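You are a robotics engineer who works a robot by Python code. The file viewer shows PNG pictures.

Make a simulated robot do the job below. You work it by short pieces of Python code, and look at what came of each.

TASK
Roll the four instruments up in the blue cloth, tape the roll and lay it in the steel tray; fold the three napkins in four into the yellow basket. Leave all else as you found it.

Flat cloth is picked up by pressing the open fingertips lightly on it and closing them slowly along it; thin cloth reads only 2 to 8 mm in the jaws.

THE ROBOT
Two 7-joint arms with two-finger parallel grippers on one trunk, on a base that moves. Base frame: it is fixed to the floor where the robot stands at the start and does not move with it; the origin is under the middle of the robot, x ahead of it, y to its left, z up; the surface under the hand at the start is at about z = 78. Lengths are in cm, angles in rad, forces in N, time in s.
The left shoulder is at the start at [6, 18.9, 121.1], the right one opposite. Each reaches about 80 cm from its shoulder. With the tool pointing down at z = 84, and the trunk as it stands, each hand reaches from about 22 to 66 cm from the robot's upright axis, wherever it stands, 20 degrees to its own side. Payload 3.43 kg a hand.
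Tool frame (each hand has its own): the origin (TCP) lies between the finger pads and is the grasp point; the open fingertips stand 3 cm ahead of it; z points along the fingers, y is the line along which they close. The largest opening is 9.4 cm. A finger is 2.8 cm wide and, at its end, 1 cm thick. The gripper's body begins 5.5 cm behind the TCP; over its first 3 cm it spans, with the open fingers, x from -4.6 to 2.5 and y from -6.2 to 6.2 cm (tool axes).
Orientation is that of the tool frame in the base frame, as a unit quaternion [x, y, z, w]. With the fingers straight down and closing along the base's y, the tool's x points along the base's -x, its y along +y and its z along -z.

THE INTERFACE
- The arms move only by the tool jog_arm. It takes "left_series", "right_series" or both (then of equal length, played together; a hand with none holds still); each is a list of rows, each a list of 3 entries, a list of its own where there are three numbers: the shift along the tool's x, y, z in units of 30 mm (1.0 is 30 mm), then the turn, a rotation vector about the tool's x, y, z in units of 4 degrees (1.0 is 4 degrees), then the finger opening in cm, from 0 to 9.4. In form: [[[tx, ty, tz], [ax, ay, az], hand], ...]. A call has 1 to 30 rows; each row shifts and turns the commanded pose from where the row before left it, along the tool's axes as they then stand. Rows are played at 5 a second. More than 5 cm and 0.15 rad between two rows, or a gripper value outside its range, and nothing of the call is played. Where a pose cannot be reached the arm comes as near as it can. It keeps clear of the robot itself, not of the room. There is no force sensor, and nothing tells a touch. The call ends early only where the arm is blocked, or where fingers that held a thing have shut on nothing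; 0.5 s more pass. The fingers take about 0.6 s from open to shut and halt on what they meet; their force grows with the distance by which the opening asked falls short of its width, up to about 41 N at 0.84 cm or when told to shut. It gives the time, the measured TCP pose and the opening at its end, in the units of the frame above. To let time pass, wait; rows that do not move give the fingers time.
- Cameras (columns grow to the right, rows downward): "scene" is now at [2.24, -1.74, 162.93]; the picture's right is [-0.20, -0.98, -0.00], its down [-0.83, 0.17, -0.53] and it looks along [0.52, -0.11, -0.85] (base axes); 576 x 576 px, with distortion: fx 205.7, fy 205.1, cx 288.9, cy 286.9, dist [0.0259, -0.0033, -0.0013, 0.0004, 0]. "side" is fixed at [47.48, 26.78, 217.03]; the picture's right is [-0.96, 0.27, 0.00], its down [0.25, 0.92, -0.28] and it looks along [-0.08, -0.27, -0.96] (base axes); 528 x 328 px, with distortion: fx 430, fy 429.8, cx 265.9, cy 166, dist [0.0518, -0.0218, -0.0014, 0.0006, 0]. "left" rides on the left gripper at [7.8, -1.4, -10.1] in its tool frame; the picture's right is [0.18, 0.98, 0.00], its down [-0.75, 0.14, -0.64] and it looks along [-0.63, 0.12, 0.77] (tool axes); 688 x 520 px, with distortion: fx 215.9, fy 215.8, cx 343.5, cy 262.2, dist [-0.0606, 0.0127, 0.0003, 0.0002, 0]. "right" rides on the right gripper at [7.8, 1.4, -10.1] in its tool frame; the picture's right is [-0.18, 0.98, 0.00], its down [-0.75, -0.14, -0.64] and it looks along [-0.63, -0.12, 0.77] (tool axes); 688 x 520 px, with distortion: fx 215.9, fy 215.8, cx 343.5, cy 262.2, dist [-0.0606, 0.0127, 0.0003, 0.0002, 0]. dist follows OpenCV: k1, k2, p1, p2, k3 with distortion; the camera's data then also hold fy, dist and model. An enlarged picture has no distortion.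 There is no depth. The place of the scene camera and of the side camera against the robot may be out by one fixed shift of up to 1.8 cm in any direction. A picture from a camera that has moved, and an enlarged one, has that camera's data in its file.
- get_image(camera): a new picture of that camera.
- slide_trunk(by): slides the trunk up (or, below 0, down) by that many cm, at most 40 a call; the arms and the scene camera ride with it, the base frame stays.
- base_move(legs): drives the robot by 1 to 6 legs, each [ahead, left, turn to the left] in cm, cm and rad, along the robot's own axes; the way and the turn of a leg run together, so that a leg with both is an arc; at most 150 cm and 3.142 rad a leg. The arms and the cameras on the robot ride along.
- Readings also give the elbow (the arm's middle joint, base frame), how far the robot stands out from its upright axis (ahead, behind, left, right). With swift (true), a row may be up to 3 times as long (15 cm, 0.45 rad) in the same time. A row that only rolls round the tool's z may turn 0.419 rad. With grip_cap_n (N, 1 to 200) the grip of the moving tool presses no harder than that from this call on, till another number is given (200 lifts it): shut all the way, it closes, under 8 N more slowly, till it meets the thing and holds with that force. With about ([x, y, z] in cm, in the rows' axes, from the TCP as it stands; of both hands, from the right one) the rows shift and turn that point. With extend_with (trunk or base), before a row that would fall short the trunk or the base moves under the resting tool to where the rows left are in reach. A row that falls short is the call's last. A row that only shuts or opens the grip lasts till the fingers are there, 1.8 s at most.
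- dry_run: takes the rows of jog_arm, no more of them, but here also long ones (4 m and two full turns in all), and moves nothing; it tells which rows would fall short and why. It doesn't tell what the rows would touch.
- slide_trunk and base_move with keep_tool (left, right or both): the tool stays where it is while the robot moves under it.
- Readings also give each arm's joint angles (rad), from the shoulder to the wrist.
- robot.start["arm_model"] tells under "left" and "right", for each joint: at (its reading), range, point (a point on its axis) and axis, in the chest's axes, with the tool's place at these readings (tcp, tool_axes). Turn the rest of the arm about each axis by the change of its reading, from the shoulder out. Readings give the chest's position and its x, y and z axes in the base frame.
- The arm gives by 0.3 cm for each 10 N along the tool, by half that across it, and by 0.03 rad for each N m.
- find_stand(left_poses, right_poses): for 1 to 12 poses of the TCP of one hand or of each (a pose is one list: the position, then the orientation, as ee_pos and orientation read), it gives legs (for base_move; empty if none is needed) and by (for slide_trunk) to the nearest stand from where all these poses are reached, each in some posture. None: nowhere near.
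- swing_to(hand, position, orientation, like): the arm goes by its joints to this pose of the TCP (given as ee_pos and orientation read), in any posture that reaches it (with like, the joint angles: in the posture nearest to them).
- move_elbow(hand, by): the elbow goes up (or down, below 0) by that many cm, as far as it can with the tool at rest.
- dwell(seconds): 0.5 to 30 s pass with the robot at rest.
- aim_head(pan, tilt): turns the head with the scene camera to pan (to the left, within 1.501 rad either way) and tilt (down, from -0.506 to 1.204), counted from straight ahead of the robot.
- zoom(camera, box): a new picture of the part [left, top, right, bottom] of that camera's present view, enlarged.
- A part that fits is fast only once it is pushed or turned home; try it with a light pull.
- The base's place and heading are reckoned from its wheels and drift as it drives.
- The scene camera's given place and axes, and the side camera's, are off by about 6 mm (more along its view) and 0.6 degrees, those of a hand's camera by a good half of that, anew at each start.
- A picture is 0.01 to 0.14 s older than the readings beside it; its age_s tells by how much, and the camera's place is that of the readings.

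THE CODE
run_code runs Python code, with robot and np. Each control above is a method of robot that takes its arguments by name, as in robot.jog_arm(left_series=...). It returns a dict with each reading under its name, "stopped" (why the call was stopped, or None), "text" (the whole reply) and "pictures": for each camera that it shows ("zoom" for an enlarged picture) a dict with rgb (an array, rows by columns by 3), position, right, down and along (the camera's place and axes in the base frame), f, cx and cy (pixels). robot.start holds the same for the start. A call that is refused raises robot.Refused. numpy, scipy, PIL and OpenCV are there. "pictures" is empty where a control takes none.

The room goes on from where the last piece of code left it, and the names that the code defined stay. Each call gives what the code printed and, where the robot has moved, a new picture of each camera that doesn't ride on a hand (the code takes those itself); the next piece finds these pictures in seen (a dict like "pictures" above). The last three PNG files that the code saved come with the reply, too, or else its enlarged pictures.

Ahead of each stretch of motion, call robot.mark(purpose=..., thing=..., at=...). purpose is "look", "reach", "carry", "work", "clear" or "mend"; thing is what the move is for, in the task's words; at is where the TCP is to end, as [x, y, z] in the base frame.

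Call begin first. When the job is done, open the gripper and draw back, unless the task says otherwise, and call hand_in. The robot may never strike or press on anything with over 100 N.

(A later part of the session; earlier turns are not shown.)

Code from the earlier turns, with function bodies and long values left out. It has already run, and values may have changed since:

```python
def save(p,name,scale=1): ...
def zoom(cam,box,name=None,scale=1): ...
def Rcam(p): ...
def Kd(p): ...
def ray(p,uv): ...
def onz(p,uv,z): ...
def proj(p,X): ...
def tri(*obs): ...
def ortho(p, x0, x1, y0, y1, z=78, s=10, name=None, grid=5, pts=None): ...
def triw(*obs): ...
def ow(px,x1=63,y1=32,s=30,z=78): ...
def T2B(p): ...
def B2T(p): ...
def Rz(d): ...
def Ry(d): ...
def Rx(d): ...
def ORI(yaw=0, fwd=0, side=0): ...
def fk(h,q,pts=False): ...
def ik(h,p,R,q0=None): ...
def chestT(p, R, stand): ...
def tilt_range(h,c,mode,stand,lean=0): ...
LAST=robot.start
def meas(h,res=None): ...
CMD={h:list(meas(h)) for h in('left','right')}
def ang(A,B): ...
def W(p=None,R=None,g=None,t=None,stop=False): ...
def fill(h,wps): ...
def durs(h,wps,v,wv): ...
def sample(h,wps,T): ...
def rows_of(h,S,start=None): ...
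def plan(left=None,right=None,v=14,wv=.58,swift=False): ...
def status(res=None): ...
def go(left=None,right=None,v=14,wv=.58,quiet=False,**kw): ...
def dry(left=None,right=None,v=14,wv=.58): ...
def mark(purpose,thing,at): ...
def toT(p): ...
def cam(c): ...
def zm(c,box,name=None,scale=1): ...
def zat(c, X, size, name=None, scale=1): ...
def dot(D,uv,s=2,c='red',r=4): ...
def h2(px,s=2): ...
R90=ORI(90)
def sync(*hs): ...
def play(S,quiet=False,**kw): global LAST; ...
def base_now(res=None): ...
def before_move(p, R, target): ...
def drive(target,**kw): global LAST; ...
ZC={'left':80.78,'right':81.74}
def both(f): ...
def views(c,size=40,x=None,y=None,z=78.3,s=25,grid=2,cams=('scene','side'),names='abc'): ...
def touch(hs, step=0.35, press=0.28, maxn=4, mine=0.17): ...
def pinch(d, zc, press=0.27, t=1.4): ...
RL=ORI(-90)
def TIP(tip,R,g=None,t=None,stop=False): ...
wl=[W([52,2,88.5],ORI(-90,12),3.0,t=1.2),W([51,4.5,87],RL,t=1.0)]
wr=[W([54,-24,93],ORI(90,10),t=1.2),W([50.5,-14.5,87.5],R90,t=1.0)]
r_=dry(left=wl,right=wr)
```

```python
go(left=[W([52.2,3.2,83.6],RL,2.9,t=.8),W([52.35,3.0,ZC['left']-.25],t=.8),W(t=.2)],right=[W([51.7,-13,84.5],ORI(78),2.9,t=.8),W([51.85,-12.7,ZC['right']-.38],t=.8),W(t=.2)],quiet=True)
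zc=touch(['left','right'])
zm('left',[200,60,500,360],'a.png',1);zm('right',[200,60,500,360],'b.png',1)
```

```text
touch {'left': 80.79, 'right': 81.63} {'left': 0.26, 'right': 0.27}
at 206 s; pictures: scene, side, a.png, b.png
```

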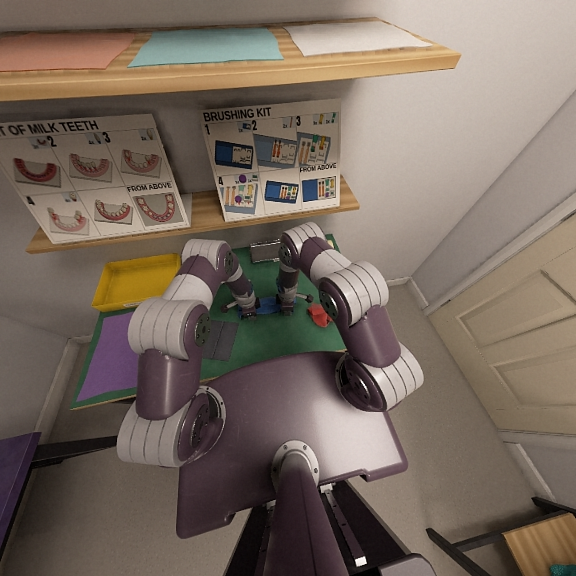

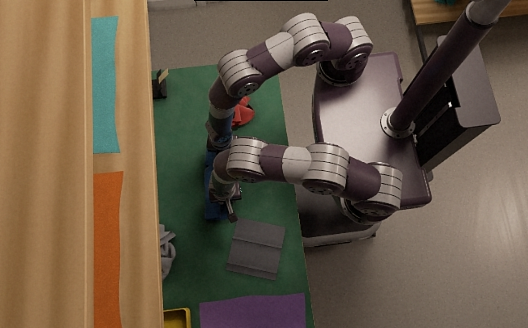

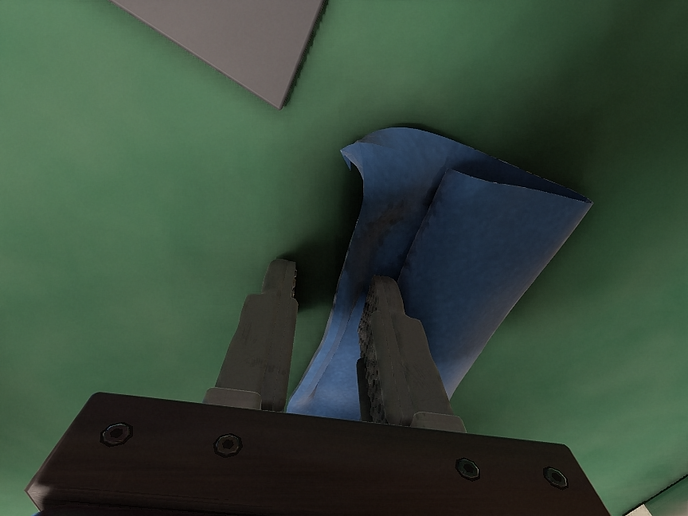

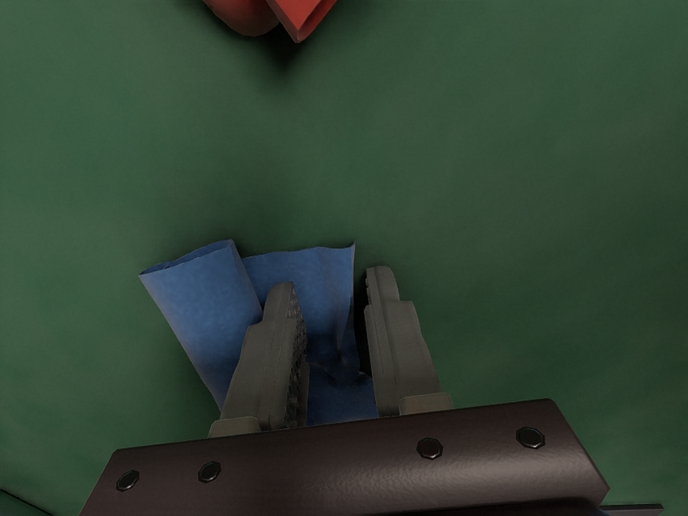

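```python
pinch({'left':[1.3,0],'right':[1.2,-.25]},zc,t=1.0)
wl=[W([54.3,3.1,ZC['left']+2.0],RL,t=.8),W([56.0,3.3,ZC['left']+3.3],t=.6),W([58.6,3.4,ZC['left']+2.9],t=.8)]
wr=[W([54.0,-13.6,ZC['right']+2.0],ORI(84),t=.8),W([56.0,-14.1,ZC['right']+3.2],ORI(88),t=.6),W([58.7,-14.2,ZC['right']+2.5],R90,t=.8)]
if min(LAST['left_grip_width'],LAST['right_grip_width'])>.08:
    mark('work','blue cloth',[58.6,3.4,83.7]);go(left=wl,right=wr)
zm('left',[200,60,500,360],'a.png',1.3);zm('right',[200,60,500,360],'b.png',1.3)
zat('scene',[58,-4,80],32,'c.png',1.5)
```

```text
l p [53.35  2.99 80.77] err [-0.3  -0.01  0.25] aerr 0.004 g 0.49 q [-0.3   1.    0.54  1.36 -0.    0.24 -1.27] elb [ 44.   6. 127.]
r p [ 52.9  -12.89  81.64] err [-0.15  0.06  0.28] aerr 0.003 g 0.23 q [-0.27  0.93  0.6   1.38  0.01  0.23 -1.09] elb [ 44. -16. 128.]
t 211.9 stopped None base [9.27, -6.06, -0.132] chest [9.25, -5.75, 121.07]
l p [58.56  3.38 83.68] err [-0.04 -0.02  0.  ] aerr 0.003 g 0.49 q [-0.26  1.02  0.44  1.27 -0.    0.41 -1.31] elb [ 45.   7. 128.]
r p [ 58.85 -14.2   84.23] err [ 0.15  0.   -0.01] aerr 0.010 g 0.23 q [-0.21  0.97  0.49  1.26 -0.02  0.41 -1.33] elb [ 45. -17. 128.]
t 214.6 stopped None base [9.28, -6.06, -0.132] chest [9.64, -5.84, 121.05]
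at 217 s; pictures: scene, side, a.png, b.png, c.png
```

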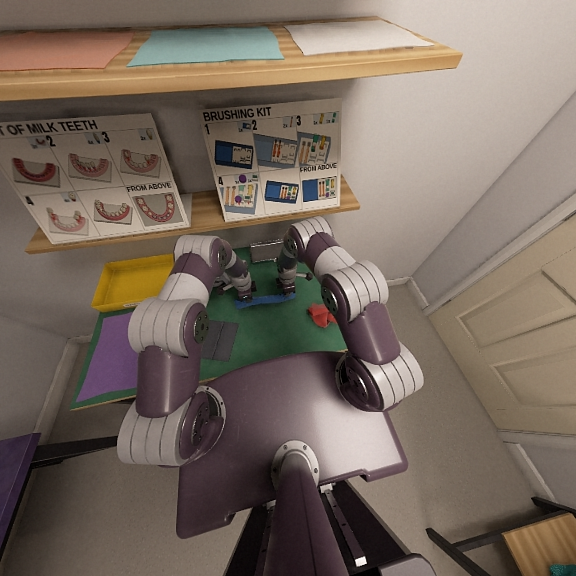

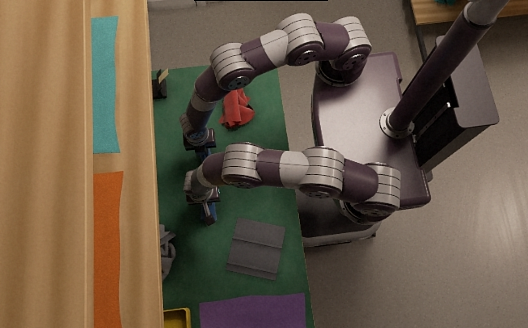

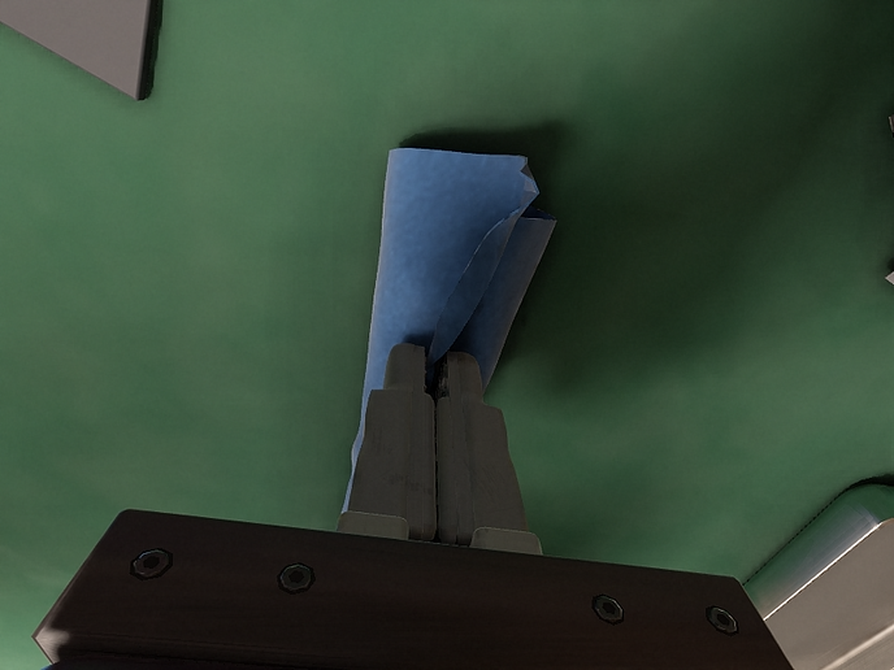

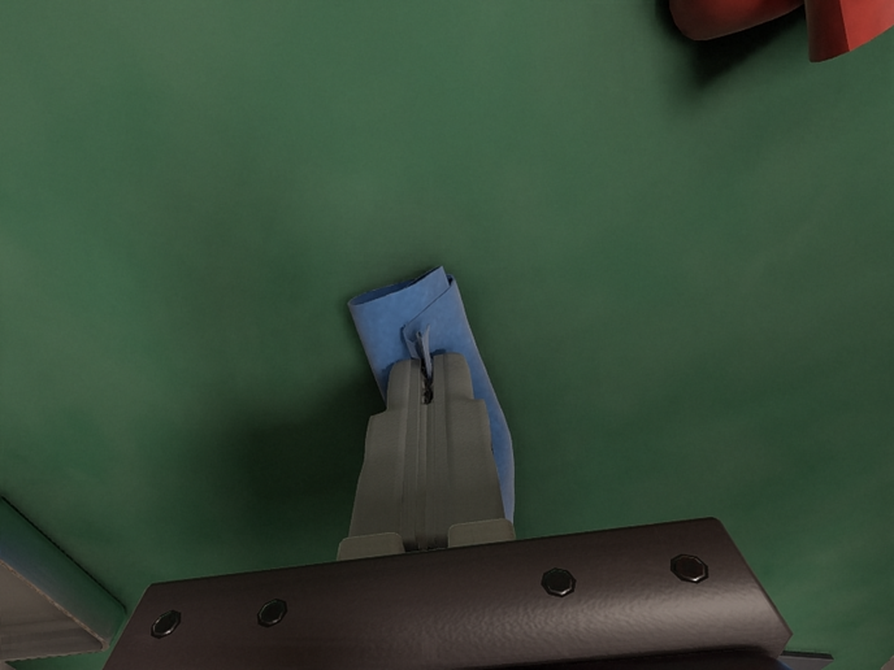

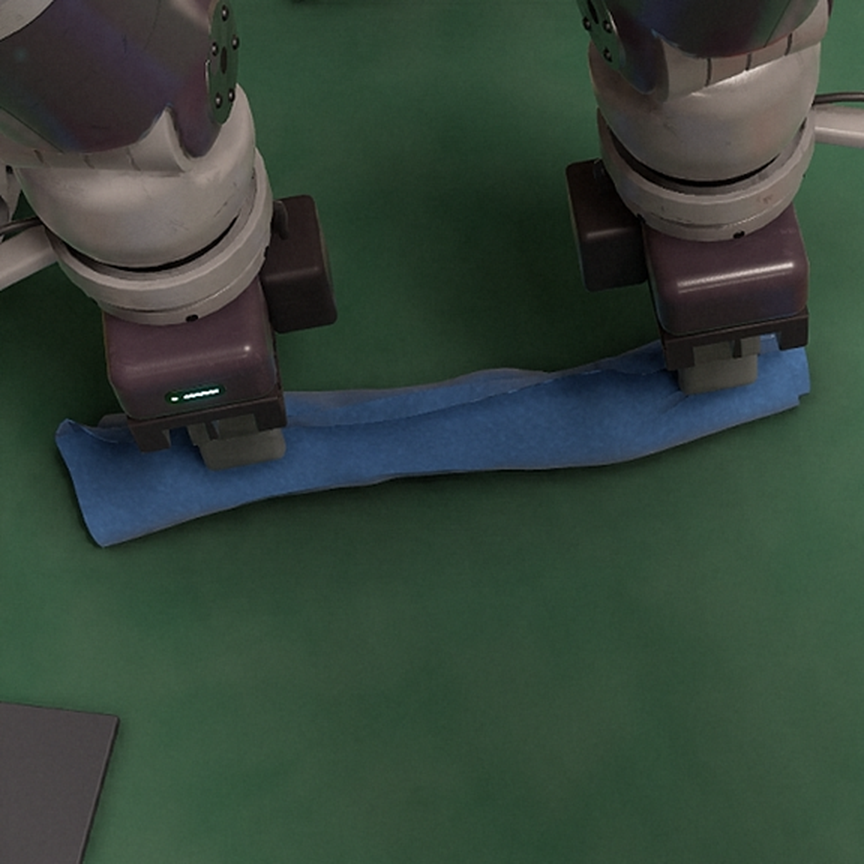

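```python
RTp=ORI(90,30)
wr=[W([59.0,-14.2,ZC['right']+2.0],t=.4,stop=True),W(g=1.7,t=.4),W([60.6,-14.3,ZC['right']+1.9],t=.6),W([60.3,-16.5,ZC['right']+6],t=.6),W([59.5,-30,97],ORI(90,18),2.4,t=1.2),W([61.3,-39.3,98.5],RTp,t=1.0)]
r_=dry(right=wr);mark('reach','tape',[65,-39.3,93])
if 'every row' in r_['text']: go(right=wr)
zRt=zm('right',[235,110,395,250],'a.png',1.5);zSt=zat('scene',[68,-39.5,88],16,'b.png',1.5);zDt=zm('side',[140,55,190,105],'c.png',2)
```

```text
21 rows; every row is in reach
l p [58.54  3.33 83.67] err [-0.06 -0.07 -0.01] aerr 0.003 g 0.49 q [-0.26  1.02  0.44  1.27 -0.    0.41 -1.31] elb [ 45.   7. 128.]
r p [ 61.28 -39.3   98.45] err [-0.02  0.   -0.05] aerr 0.006 g 2.34 q [ 0.44  0.15  1.3   1.02  0.87  0.28 -2.8 ] elb [ 33. -31. 135.]
t 223.1 stopped None base [9.28, -6.06, -0.132] chest [9.58, -5.9, 121.06]
at 225 s; pictures: scene, side, a.png, b.png, c.png
```

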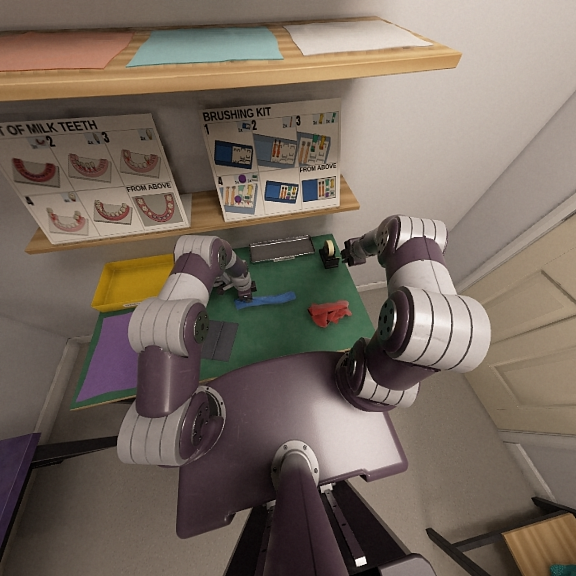

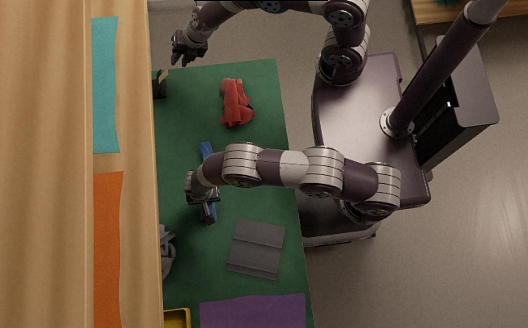

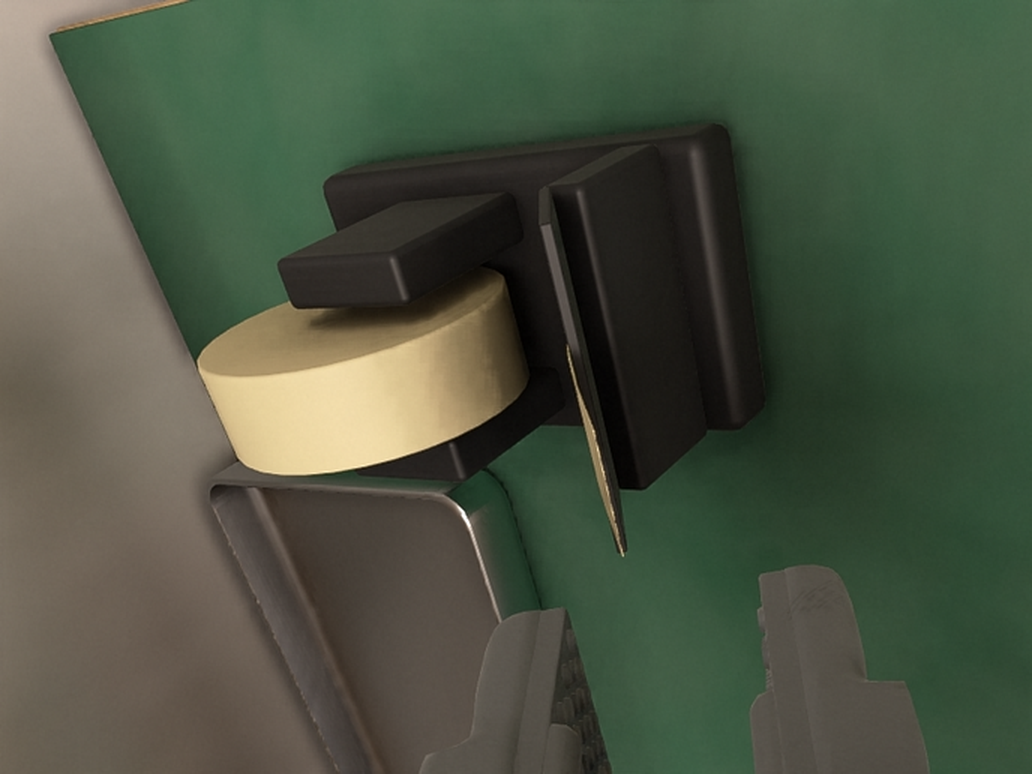

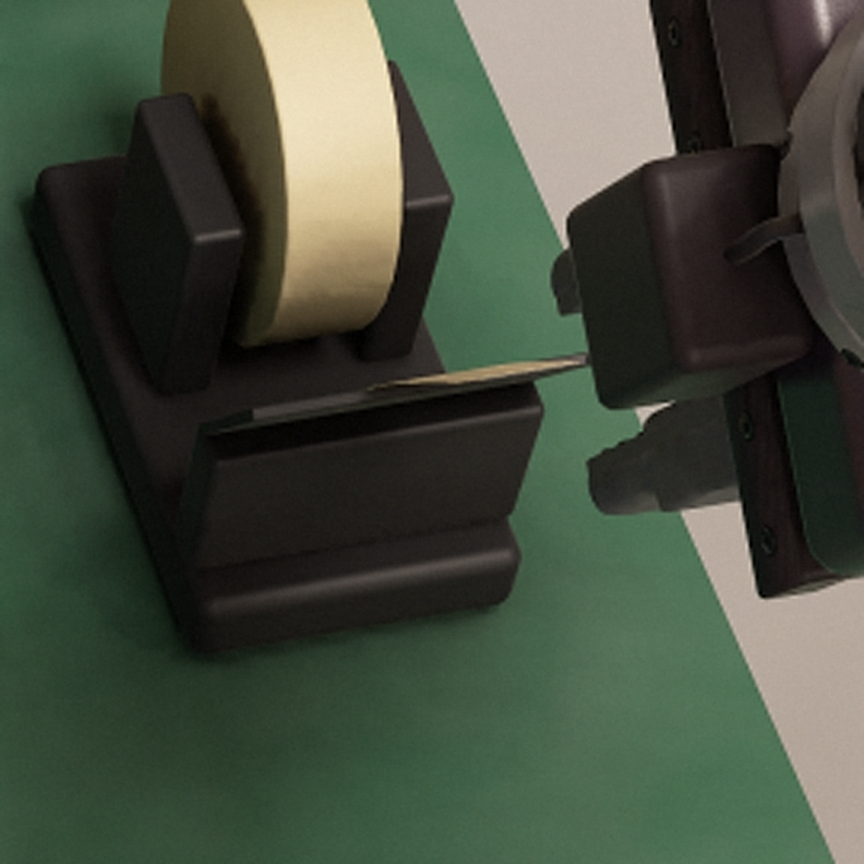

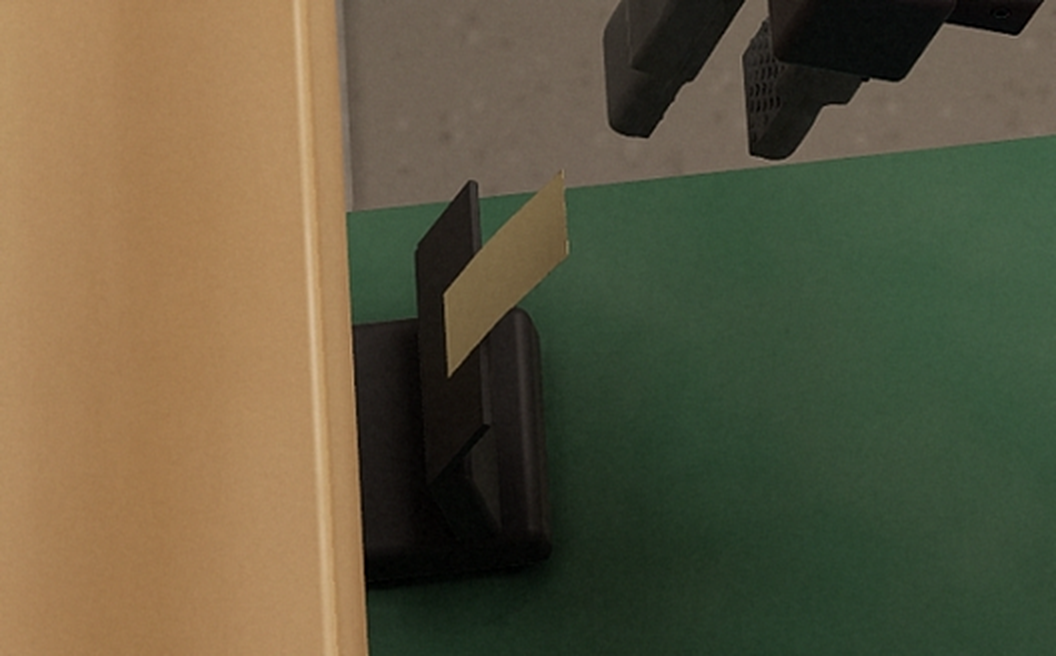

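```python
p,R,g=meas('right')
tips=np.array([p+R@[a,b*(g/2+.1),3] for b in(-1,1) for a in(-1.3,1.3)])
print(tips.round(2));print('side',proj(zDt,tips)*2);print('right',proj(zRt,tips)*1.5);print('scene',proj(zSt,tips)*1.5)
for k,a,b in[('strip bottom R',(444,294),(567,345)),('strip top L',(569,253),(624,556)),('strip top R',(564,169),(592,430)),('plate top R',(473,181),(546,222)),('plate top L',(487,425),(622,552)),('plate bot R',(417,248),(544,190))]:
    print(k,*tri((zDt,h2(a)),(zRt,h2(b,1.5))))
for k,a,b in[('strip bottom L',(450,376),(370,388)),('strip top R',(564,169),(587,358)),('plate top L',(487,425),(255,412))]:
    print(k,*tri((zDt,h2(a)),(zSt,h2(b,1.5))))
zat('scene',[58,-4,80],32,'c.png',1.5)
```

```text
[[ 63.9  -38.    96.5 ]
 [ 63.89 -40.6   96.5 ]
 [ 61.7  -38.    95.22]
 [ 61.7  -40.6   95.22]]
side [[604.13881247 154.32546484]
 [596.93107111  57.9146393 ]
 [706.73494619 170.76871554]
 [699.04720079  75.19223311]]
right [[605.42939392 753.26205908]
 [559.70377753 587.76850758]
 [785.76163393 725.69653695]
 [760.22938548 553.4724964 ]]
scene [[525.56850694 318.54351129]
 [669.7124786  295.82199737]
 [551.27305436 463.94922136]
 [695.411802   440.7591055 ]]
strip bottom R [ 70.   -40.24  87.2 ] [0.24 0.24]
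strip top L [ 66.02 -38.34  91.9 ] [0.33 0.33]
strip top R [ 65.95 -40.6   92.05] [0.33 0.33]
plate top R [ 68.87 -42.73  88.33] [0.28 0.28]
plate top L [ 69.11 -36.08  87.95] [0.36 0.36]
plate bot R [ 70.98 -42.66  85.47] [0.28 0.28]
strip bottom L [ 69.99 -38.5   86.9 ] [0.53 0.53]
strip top R [ 65.62 -40.32  92.67] [0.28 0.28]
plate top L [ 68.74 -35.77  88.58] [0.23 0.23]
at 225 s; pictures: c.png
```

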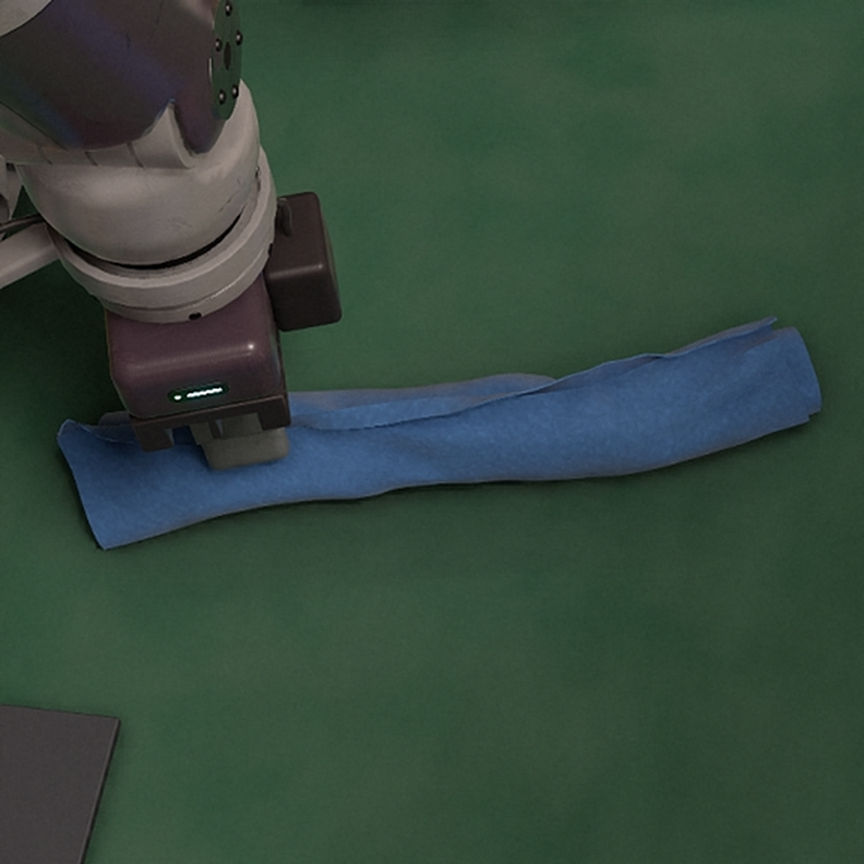

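```python
P={}
for k,a,b in[('strip bottom R',(444,294),(567,345)),('strip top L',(569,253),(624,556)),('strip top R',(564,169),(592,430)),('plate top R',(473,181),(546,222)),('plate top L',(487,425),(622,552)),('plate bot R',(417,248),(544,190))]:
    P[k]=tri((zDt,h2(np.array(a)+[-45,12])),(zRt,h2(np.array(b)+[0,-8],1.5)));print(k,*P[k])
zm('right',[290,160,360,240],'a.png',1.2)
```

```text
strip bottom R [ 71.01 -40.24  86.38] [0.13 0.13]
strip top L [ 66.89 -38.23  91.32] [0.07 0.07]
strip top R [ 66.87 -40.54  91.37] [0.05 0.05]
plate top R [ 69.93 -42.8   87.41] [0.07 0.07]
plate top L [ 70.02 -35.98  87.31] [0.05 0.05]
plate bot R [ 72.08 -42.76  84.48] [0.08 0.08]
at 225 s; pictures: a.png
```

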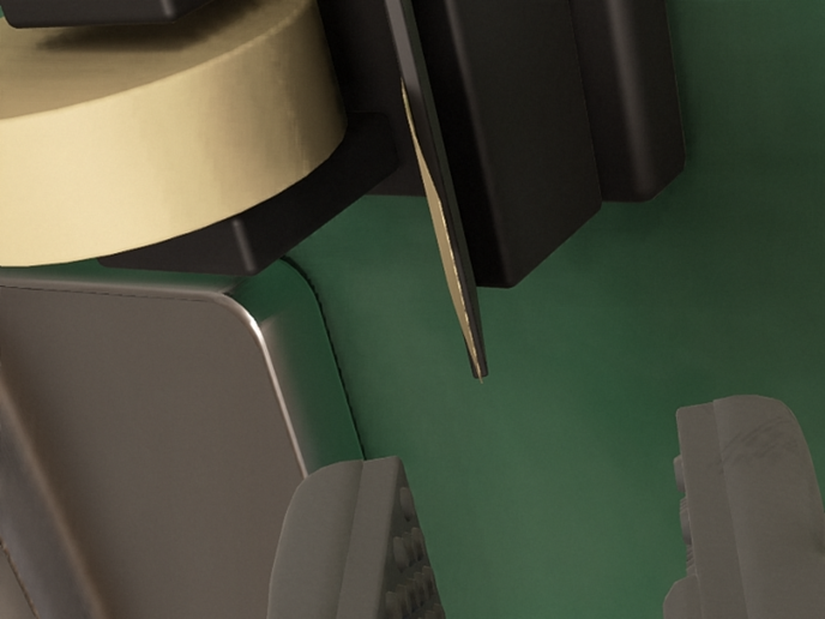

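```python
RTp=ORI(90,38);dT=RTp[:,2];tipT=np.array([67.7,-39.35,90.35])
wr=[TIP(tipT-2.2*dT,RTp,2.0,t=1.2)]
r_=dry(right=wr+[TIP(tipT,RTp),TIP([70.5,-39.35,91.8],ORI(90,30)),TIP([71.8,-39.35,93],ORI(90,25))])
if 'every row' in r_['text']: go(right=wr)
zRt=zm('right',[270,140,410,270],'a.png',1.2);zDt=zm('side',[140,55,190,105],'c.png',1.5);zat('scene',[68,-39.5,88],16,'b.png',1.2)
```

```text
12 rows; every row is in reach
l p [58.54  3.33 83.68] err [-0.06 -0.07  0.  ] aerr 0.003 g 0.49 q [-0.26  1.02  0.44  1.27 -0.    0.41 -1.31] elb [ 45.   7. 128.]
r p [ 64.51 -39.32  94.56] err [0.01 0.03 0.11] aerr 0.008 g 2.05 q [ 0.42  0.25  1.64  0.51  1.15  0.28 -3.04] elb [ 33. -31. 128.]
t 226.9 stopped None base [9.28, -6.06, -0.132] chest [9.58, -5.9, 121.06]
at 227 s; pictures: scene, side, a.png, c.png, b.png
```

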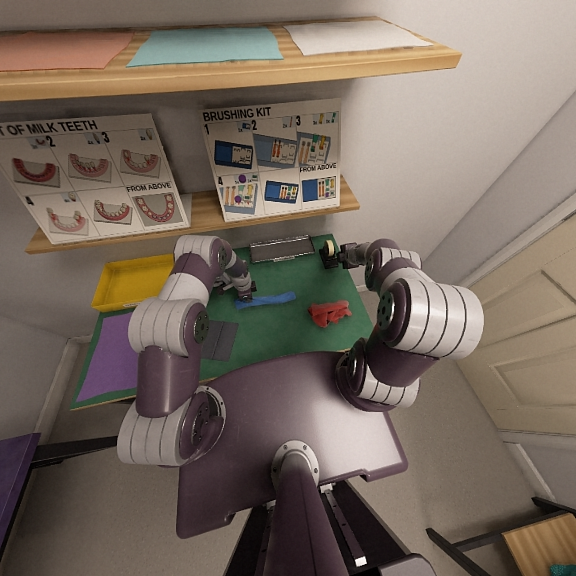

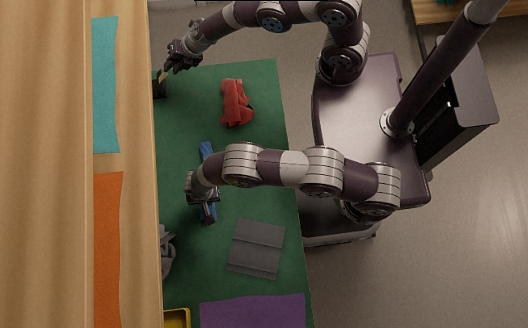

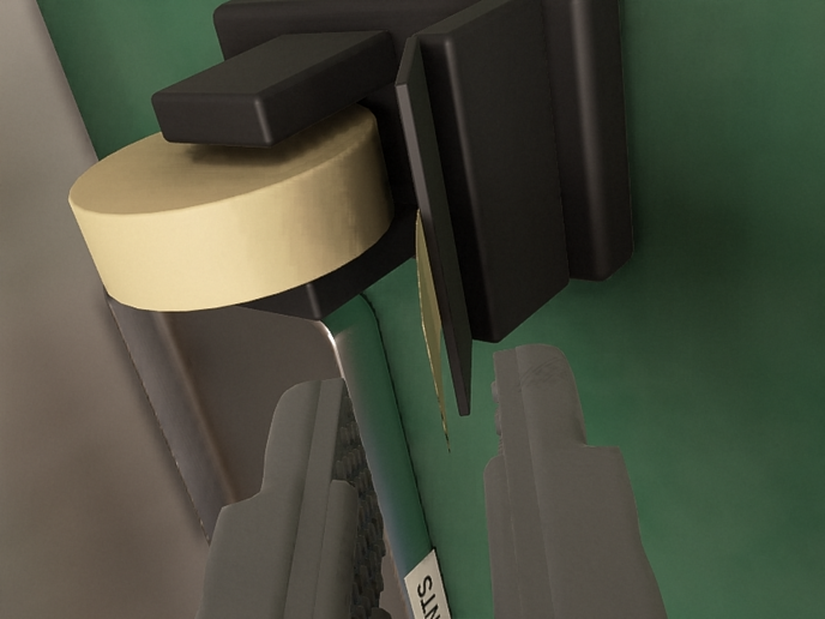

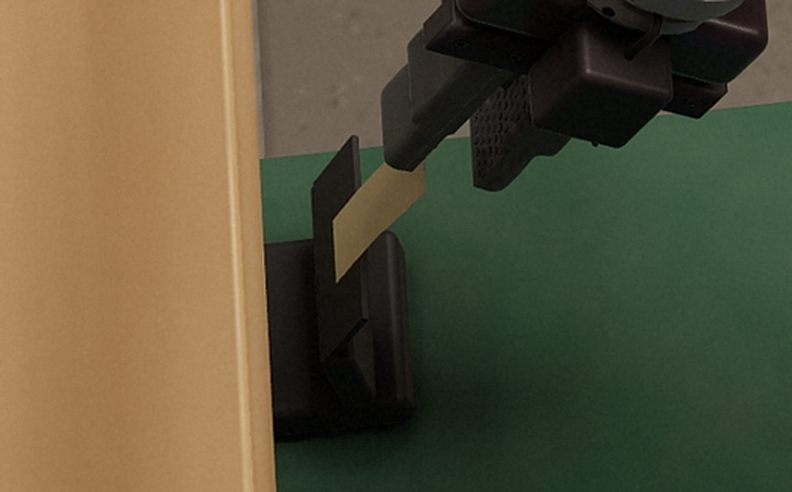

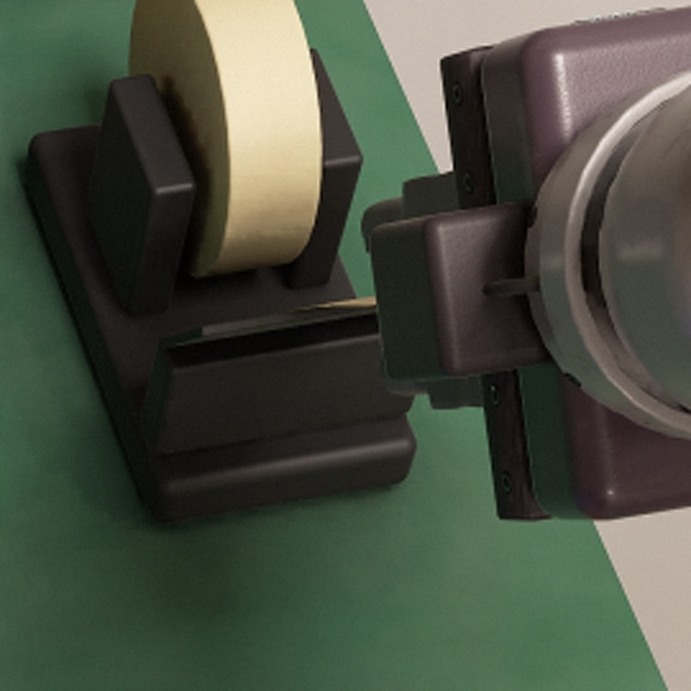

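```python
go(right=[TIP(tipT,RTp,t=.8,stop=True),W(g=0,t=.8),W(t=.4)])
zRt=zm('right',[270,140,410,270],'a.png',1.2);zDt=zm('side',[140,55,190,105],'c.png',1.5)
```

```text
l p [58.57  3.32 83.67] err [-0.03 -0.08 -0.01] aerr 0.003 g 0.49 q [-0.26  1.02  0.44  1.27 -0.    0.41 -1.31] elb [ 45.   7. 128.]
r p [ 65.91 -39.3   92.73] err [0.05 0.05 0.02] aerr 0.004 g 0.13 q [ 0.41  0.38  1.57  0.44  1.14  0.27 -3.02] elb [ 34. -31. 127.]
t 230.3 stopped None base [9.28, -6.06, -0.132] chest [9.6, -5.91, 121.06]
at 230 s; pictures: scene, side, a.png, c.png
```

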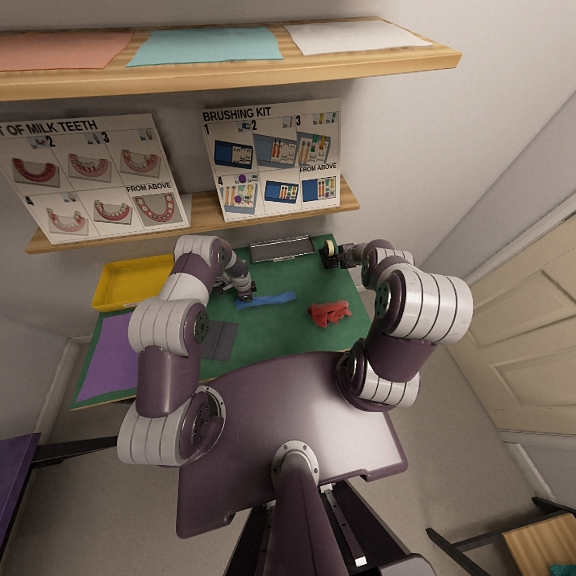

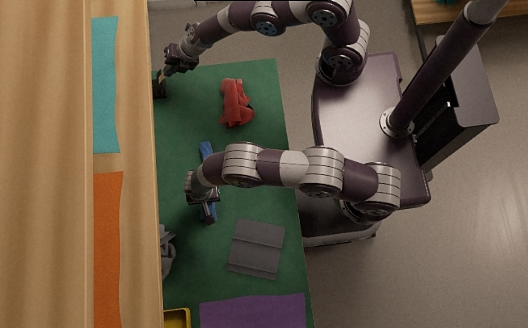

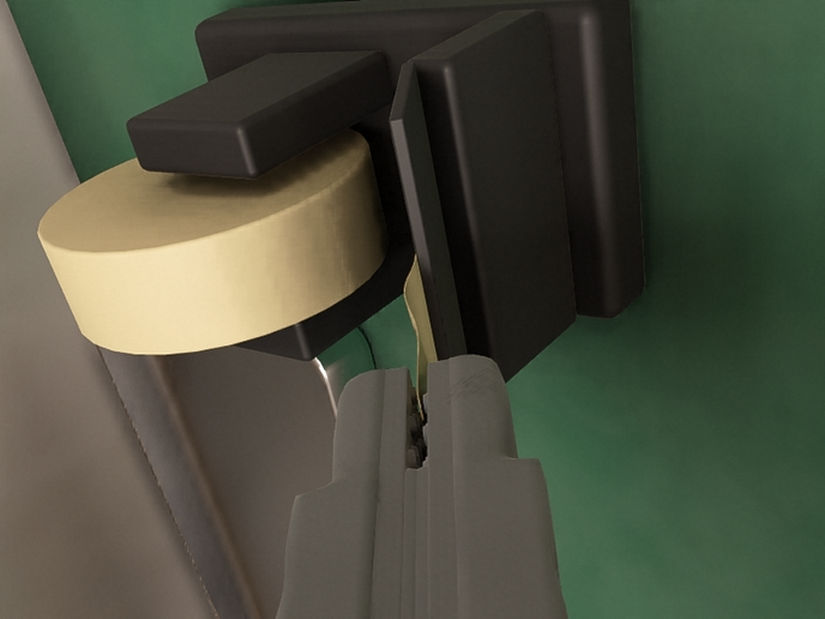

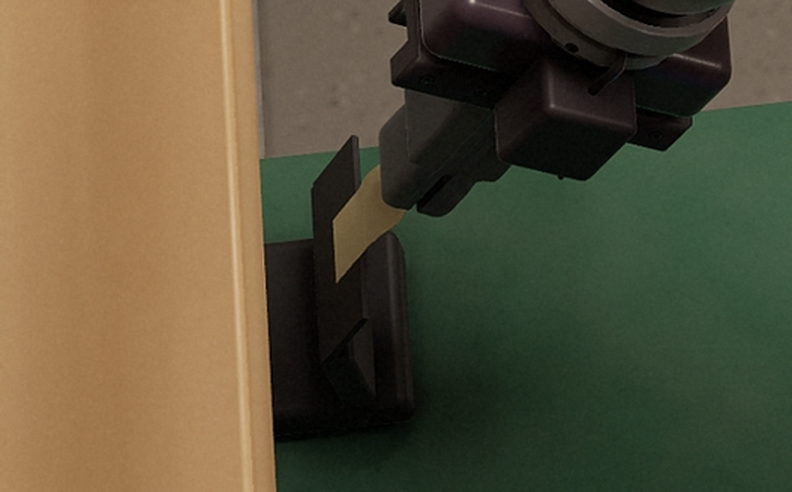

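```python
mark('work','tape',[69.9,-39.35,95.8])
go(right=[TIP([68.9,-39.35,91.2],ORI(90,34),t=.8),TIP([70.4,-39.35,91.9],ORI(90,29),t=.8),TIP([71.0,-39.35,93.3],ORI(90,26),t=1.0)])
zRt=zm('right',[270,140,410,270],'a.png',1.2);zat('scene',[68,-39.5,88],16,'b.png',1.2);zDt=zm('side',[140,50,195,105],'c.png',1.5)
```

```text
l p [58.57  3.32 83.66] err [-0.03 -0.08 -0.02] aerr 0.003 g 0.49 q [-0.26  1.02  0.46  1.25 -0.    0.41 -1.31] elb [ 45.   7. 128.]
r p [ 69.73 -39.38  96.03] err [ 0.05 -0.03  0.03] aerr 0.005 g 0.13 q [ 0.35  0.64  0.9   0.82  0.41  0.38 -2.27] elb [ 40. -32. 131.]
t 233.3 stopped None base [9.28, -6.06, -0.132] chest [9.65, -5.93, 121.42]
at 234 s; pictures: scene, side, a.png, b.png, c.png
```

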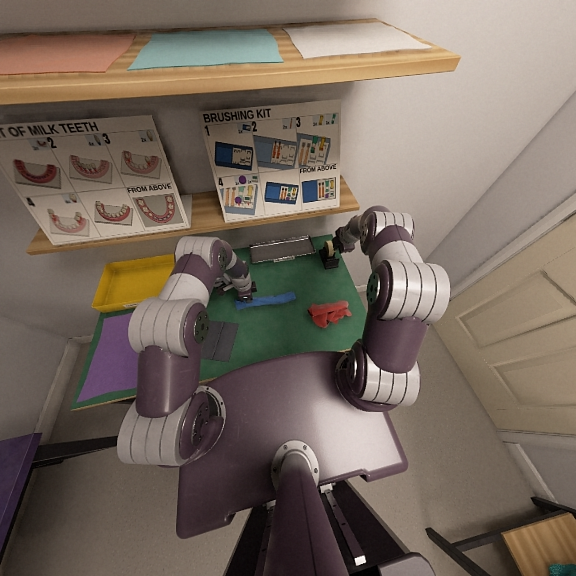

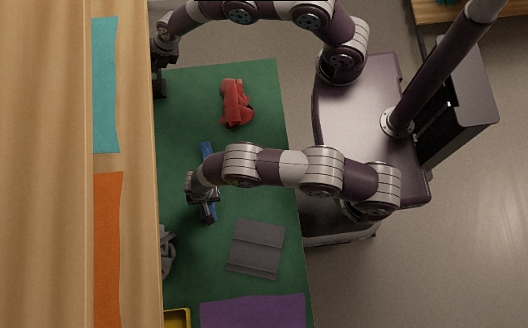

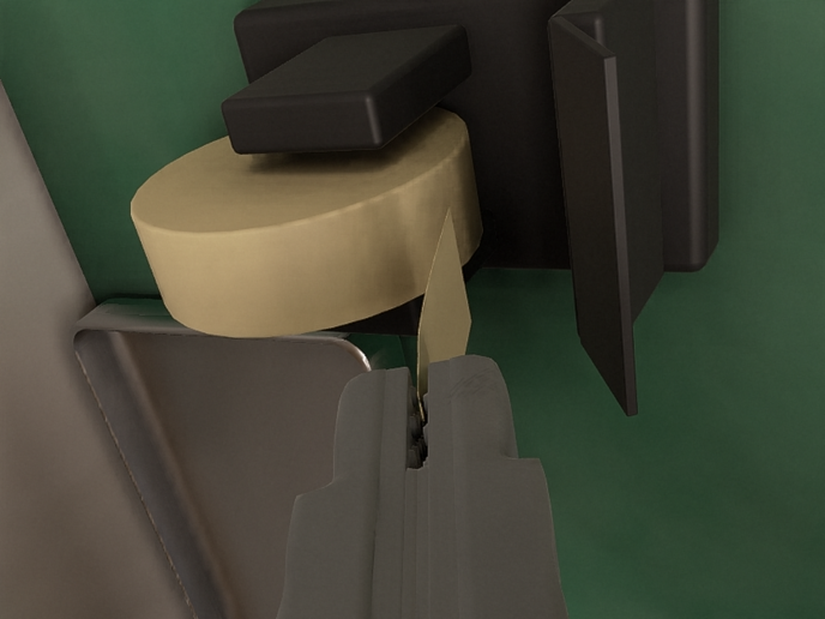

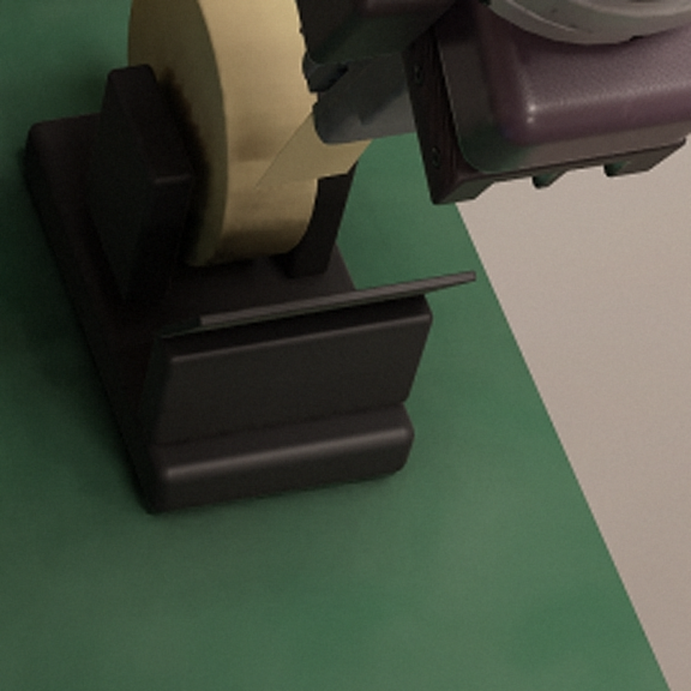

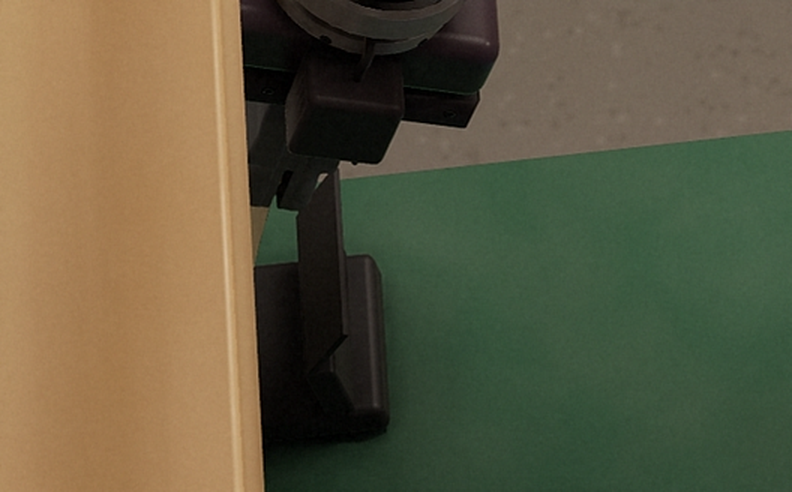

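```python
RTa=ORI(90,65);z0r=81.65-3
wr=[TIP([66,-37,95],ORI(90,27),t=.8),TIP([58,-20,91.5],ORI(90,42),t=1.4),TIP([54.5,-5.0,z0r+6.5],RTa,t=1.4)]
r_=dry(right=wr+[TIP([56,-4.8,z0r+2.9],RTa)])
mark('carry','tape',[53.3,-4.8,83])
if 'every row' in r_['text']:
    go(right=wr)
    zRa=zm('right',[220,80,480,340],'a.png',1.5);zSa=zat('scene',[58,-4,81],20,'b.png',1.5);zDa=zat('side',[58,-4,81],20,'c.png',2)
```

```text
20 rows; right hand would fall short: row 8, 9, 10, 11, 12, 13, 14, 15, 16, 17, 18, 19, 20 (row 8: joint 3, 7 at its end (1 is at the shoulder); short by 1.1 cm and 0.017 rad; another posture of the arm reaches the last pose; with extend_with the robot looks for a place from which the rows are in reach)
at 234 s; pictures: scene, side
```

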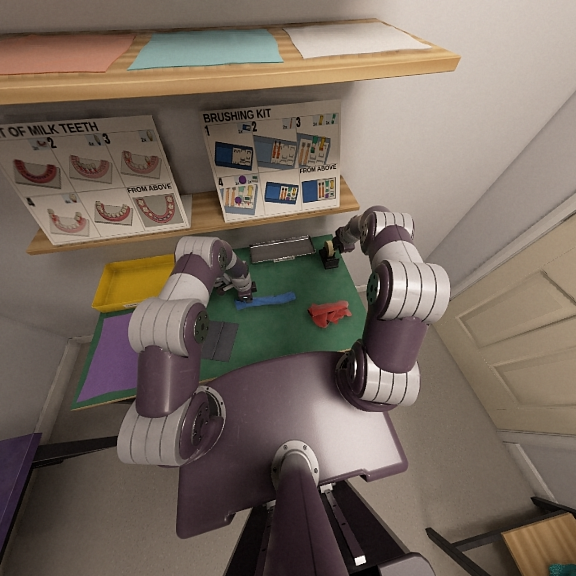

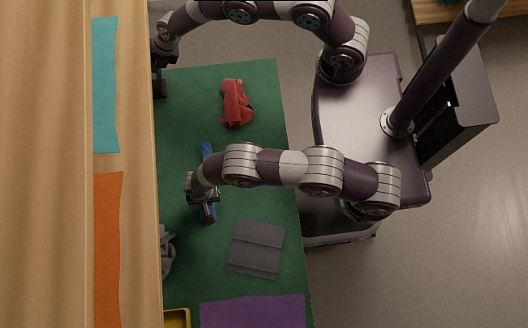

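```python
for vm,um,a0,a1 in[(-23.6,62,24,48),(-23.6,58,15,45),(-24,56,10,40)]:
    wr=[TIP([um+3,-31,95],ORI(90,a0),t=1.0),TIP([um,vm,93.5],ORI(90,a0+2),t=.6),TIP([um-2,vm+1,91],ORI(90,a1),t=.8),TIP([54.5,-5.0,z0r+6.5],RTa,t=1.6)]
    r_=dry(right=wr+[TIP([56,-4.8,z0r+2.9],RTa)])
```

```text
22 rows; every row is in reach
22 rows; every row is in reach
22 rows; every row is in reach
at 234 s; pictures: scene, side
```

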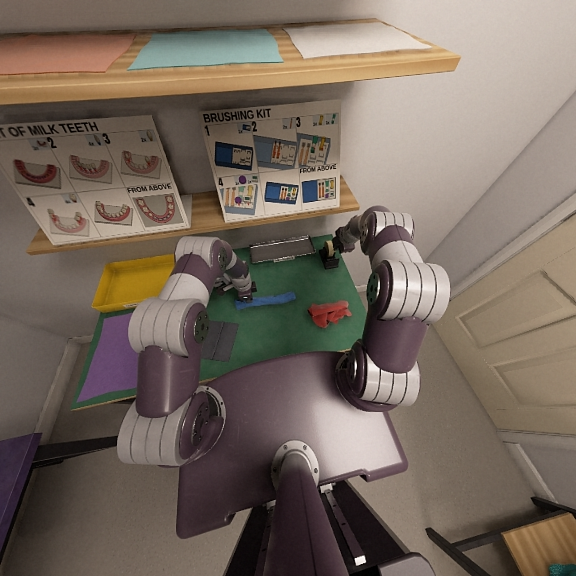

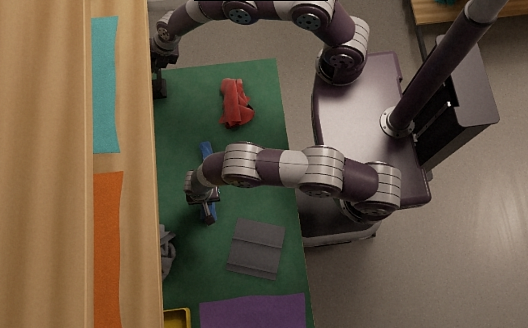

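```python
vm,um,a0,a1=(-23.6,61,22,47)
wr=[TIP([69.3,-38,95.3],ORI(90,25),t=.6),TIP([um+3,-31,95.3],ORI(90,a0),t=.6),TIP([um,vm,93.5],ORI(90,a0+2),t=.6),TIP([um-2,vm+1,91],ORI(90,a1),t=.8),TIP([54.5,-5.0,z0r+6.5],RTa,t=1.6)]
r_=dry(right=wr)
if 'every row' in r_['text']:
    go(right=wr)
    zRa=zm('right',[220,80,480,340],'a.png',1.5);zSa=zat('scene',[58,-4,81],20,'b.png',1.5);zDa=zat('side',[58,-4,81],20,'c.png',2)
```

```text
21 rows; every row is in reach
l p [58.55  3.41 83.66] err [-0.05  0.01 -0.02] aerr 0.003 g 0.49 q [-0.26  1.01  0.5   1.21 -0.    0.42 -1.31] elb [ 45.   7. 127.]
r p [51.88 -4.88 86.38] err [ 0.1   0.12 -0.04] aerr 0.003 g 0.13 q [-0.82  0.74  1.35  1.09  0.81 -1.16 -1.54] elb [ 32.  -7. 122.]
t 238.5 stopped None base [9.28, -6.06, -0.132] chest [9.57, -5.77, 121.46]
at 239 s; pictures: scene, side, a.png, b.png, c.png
```

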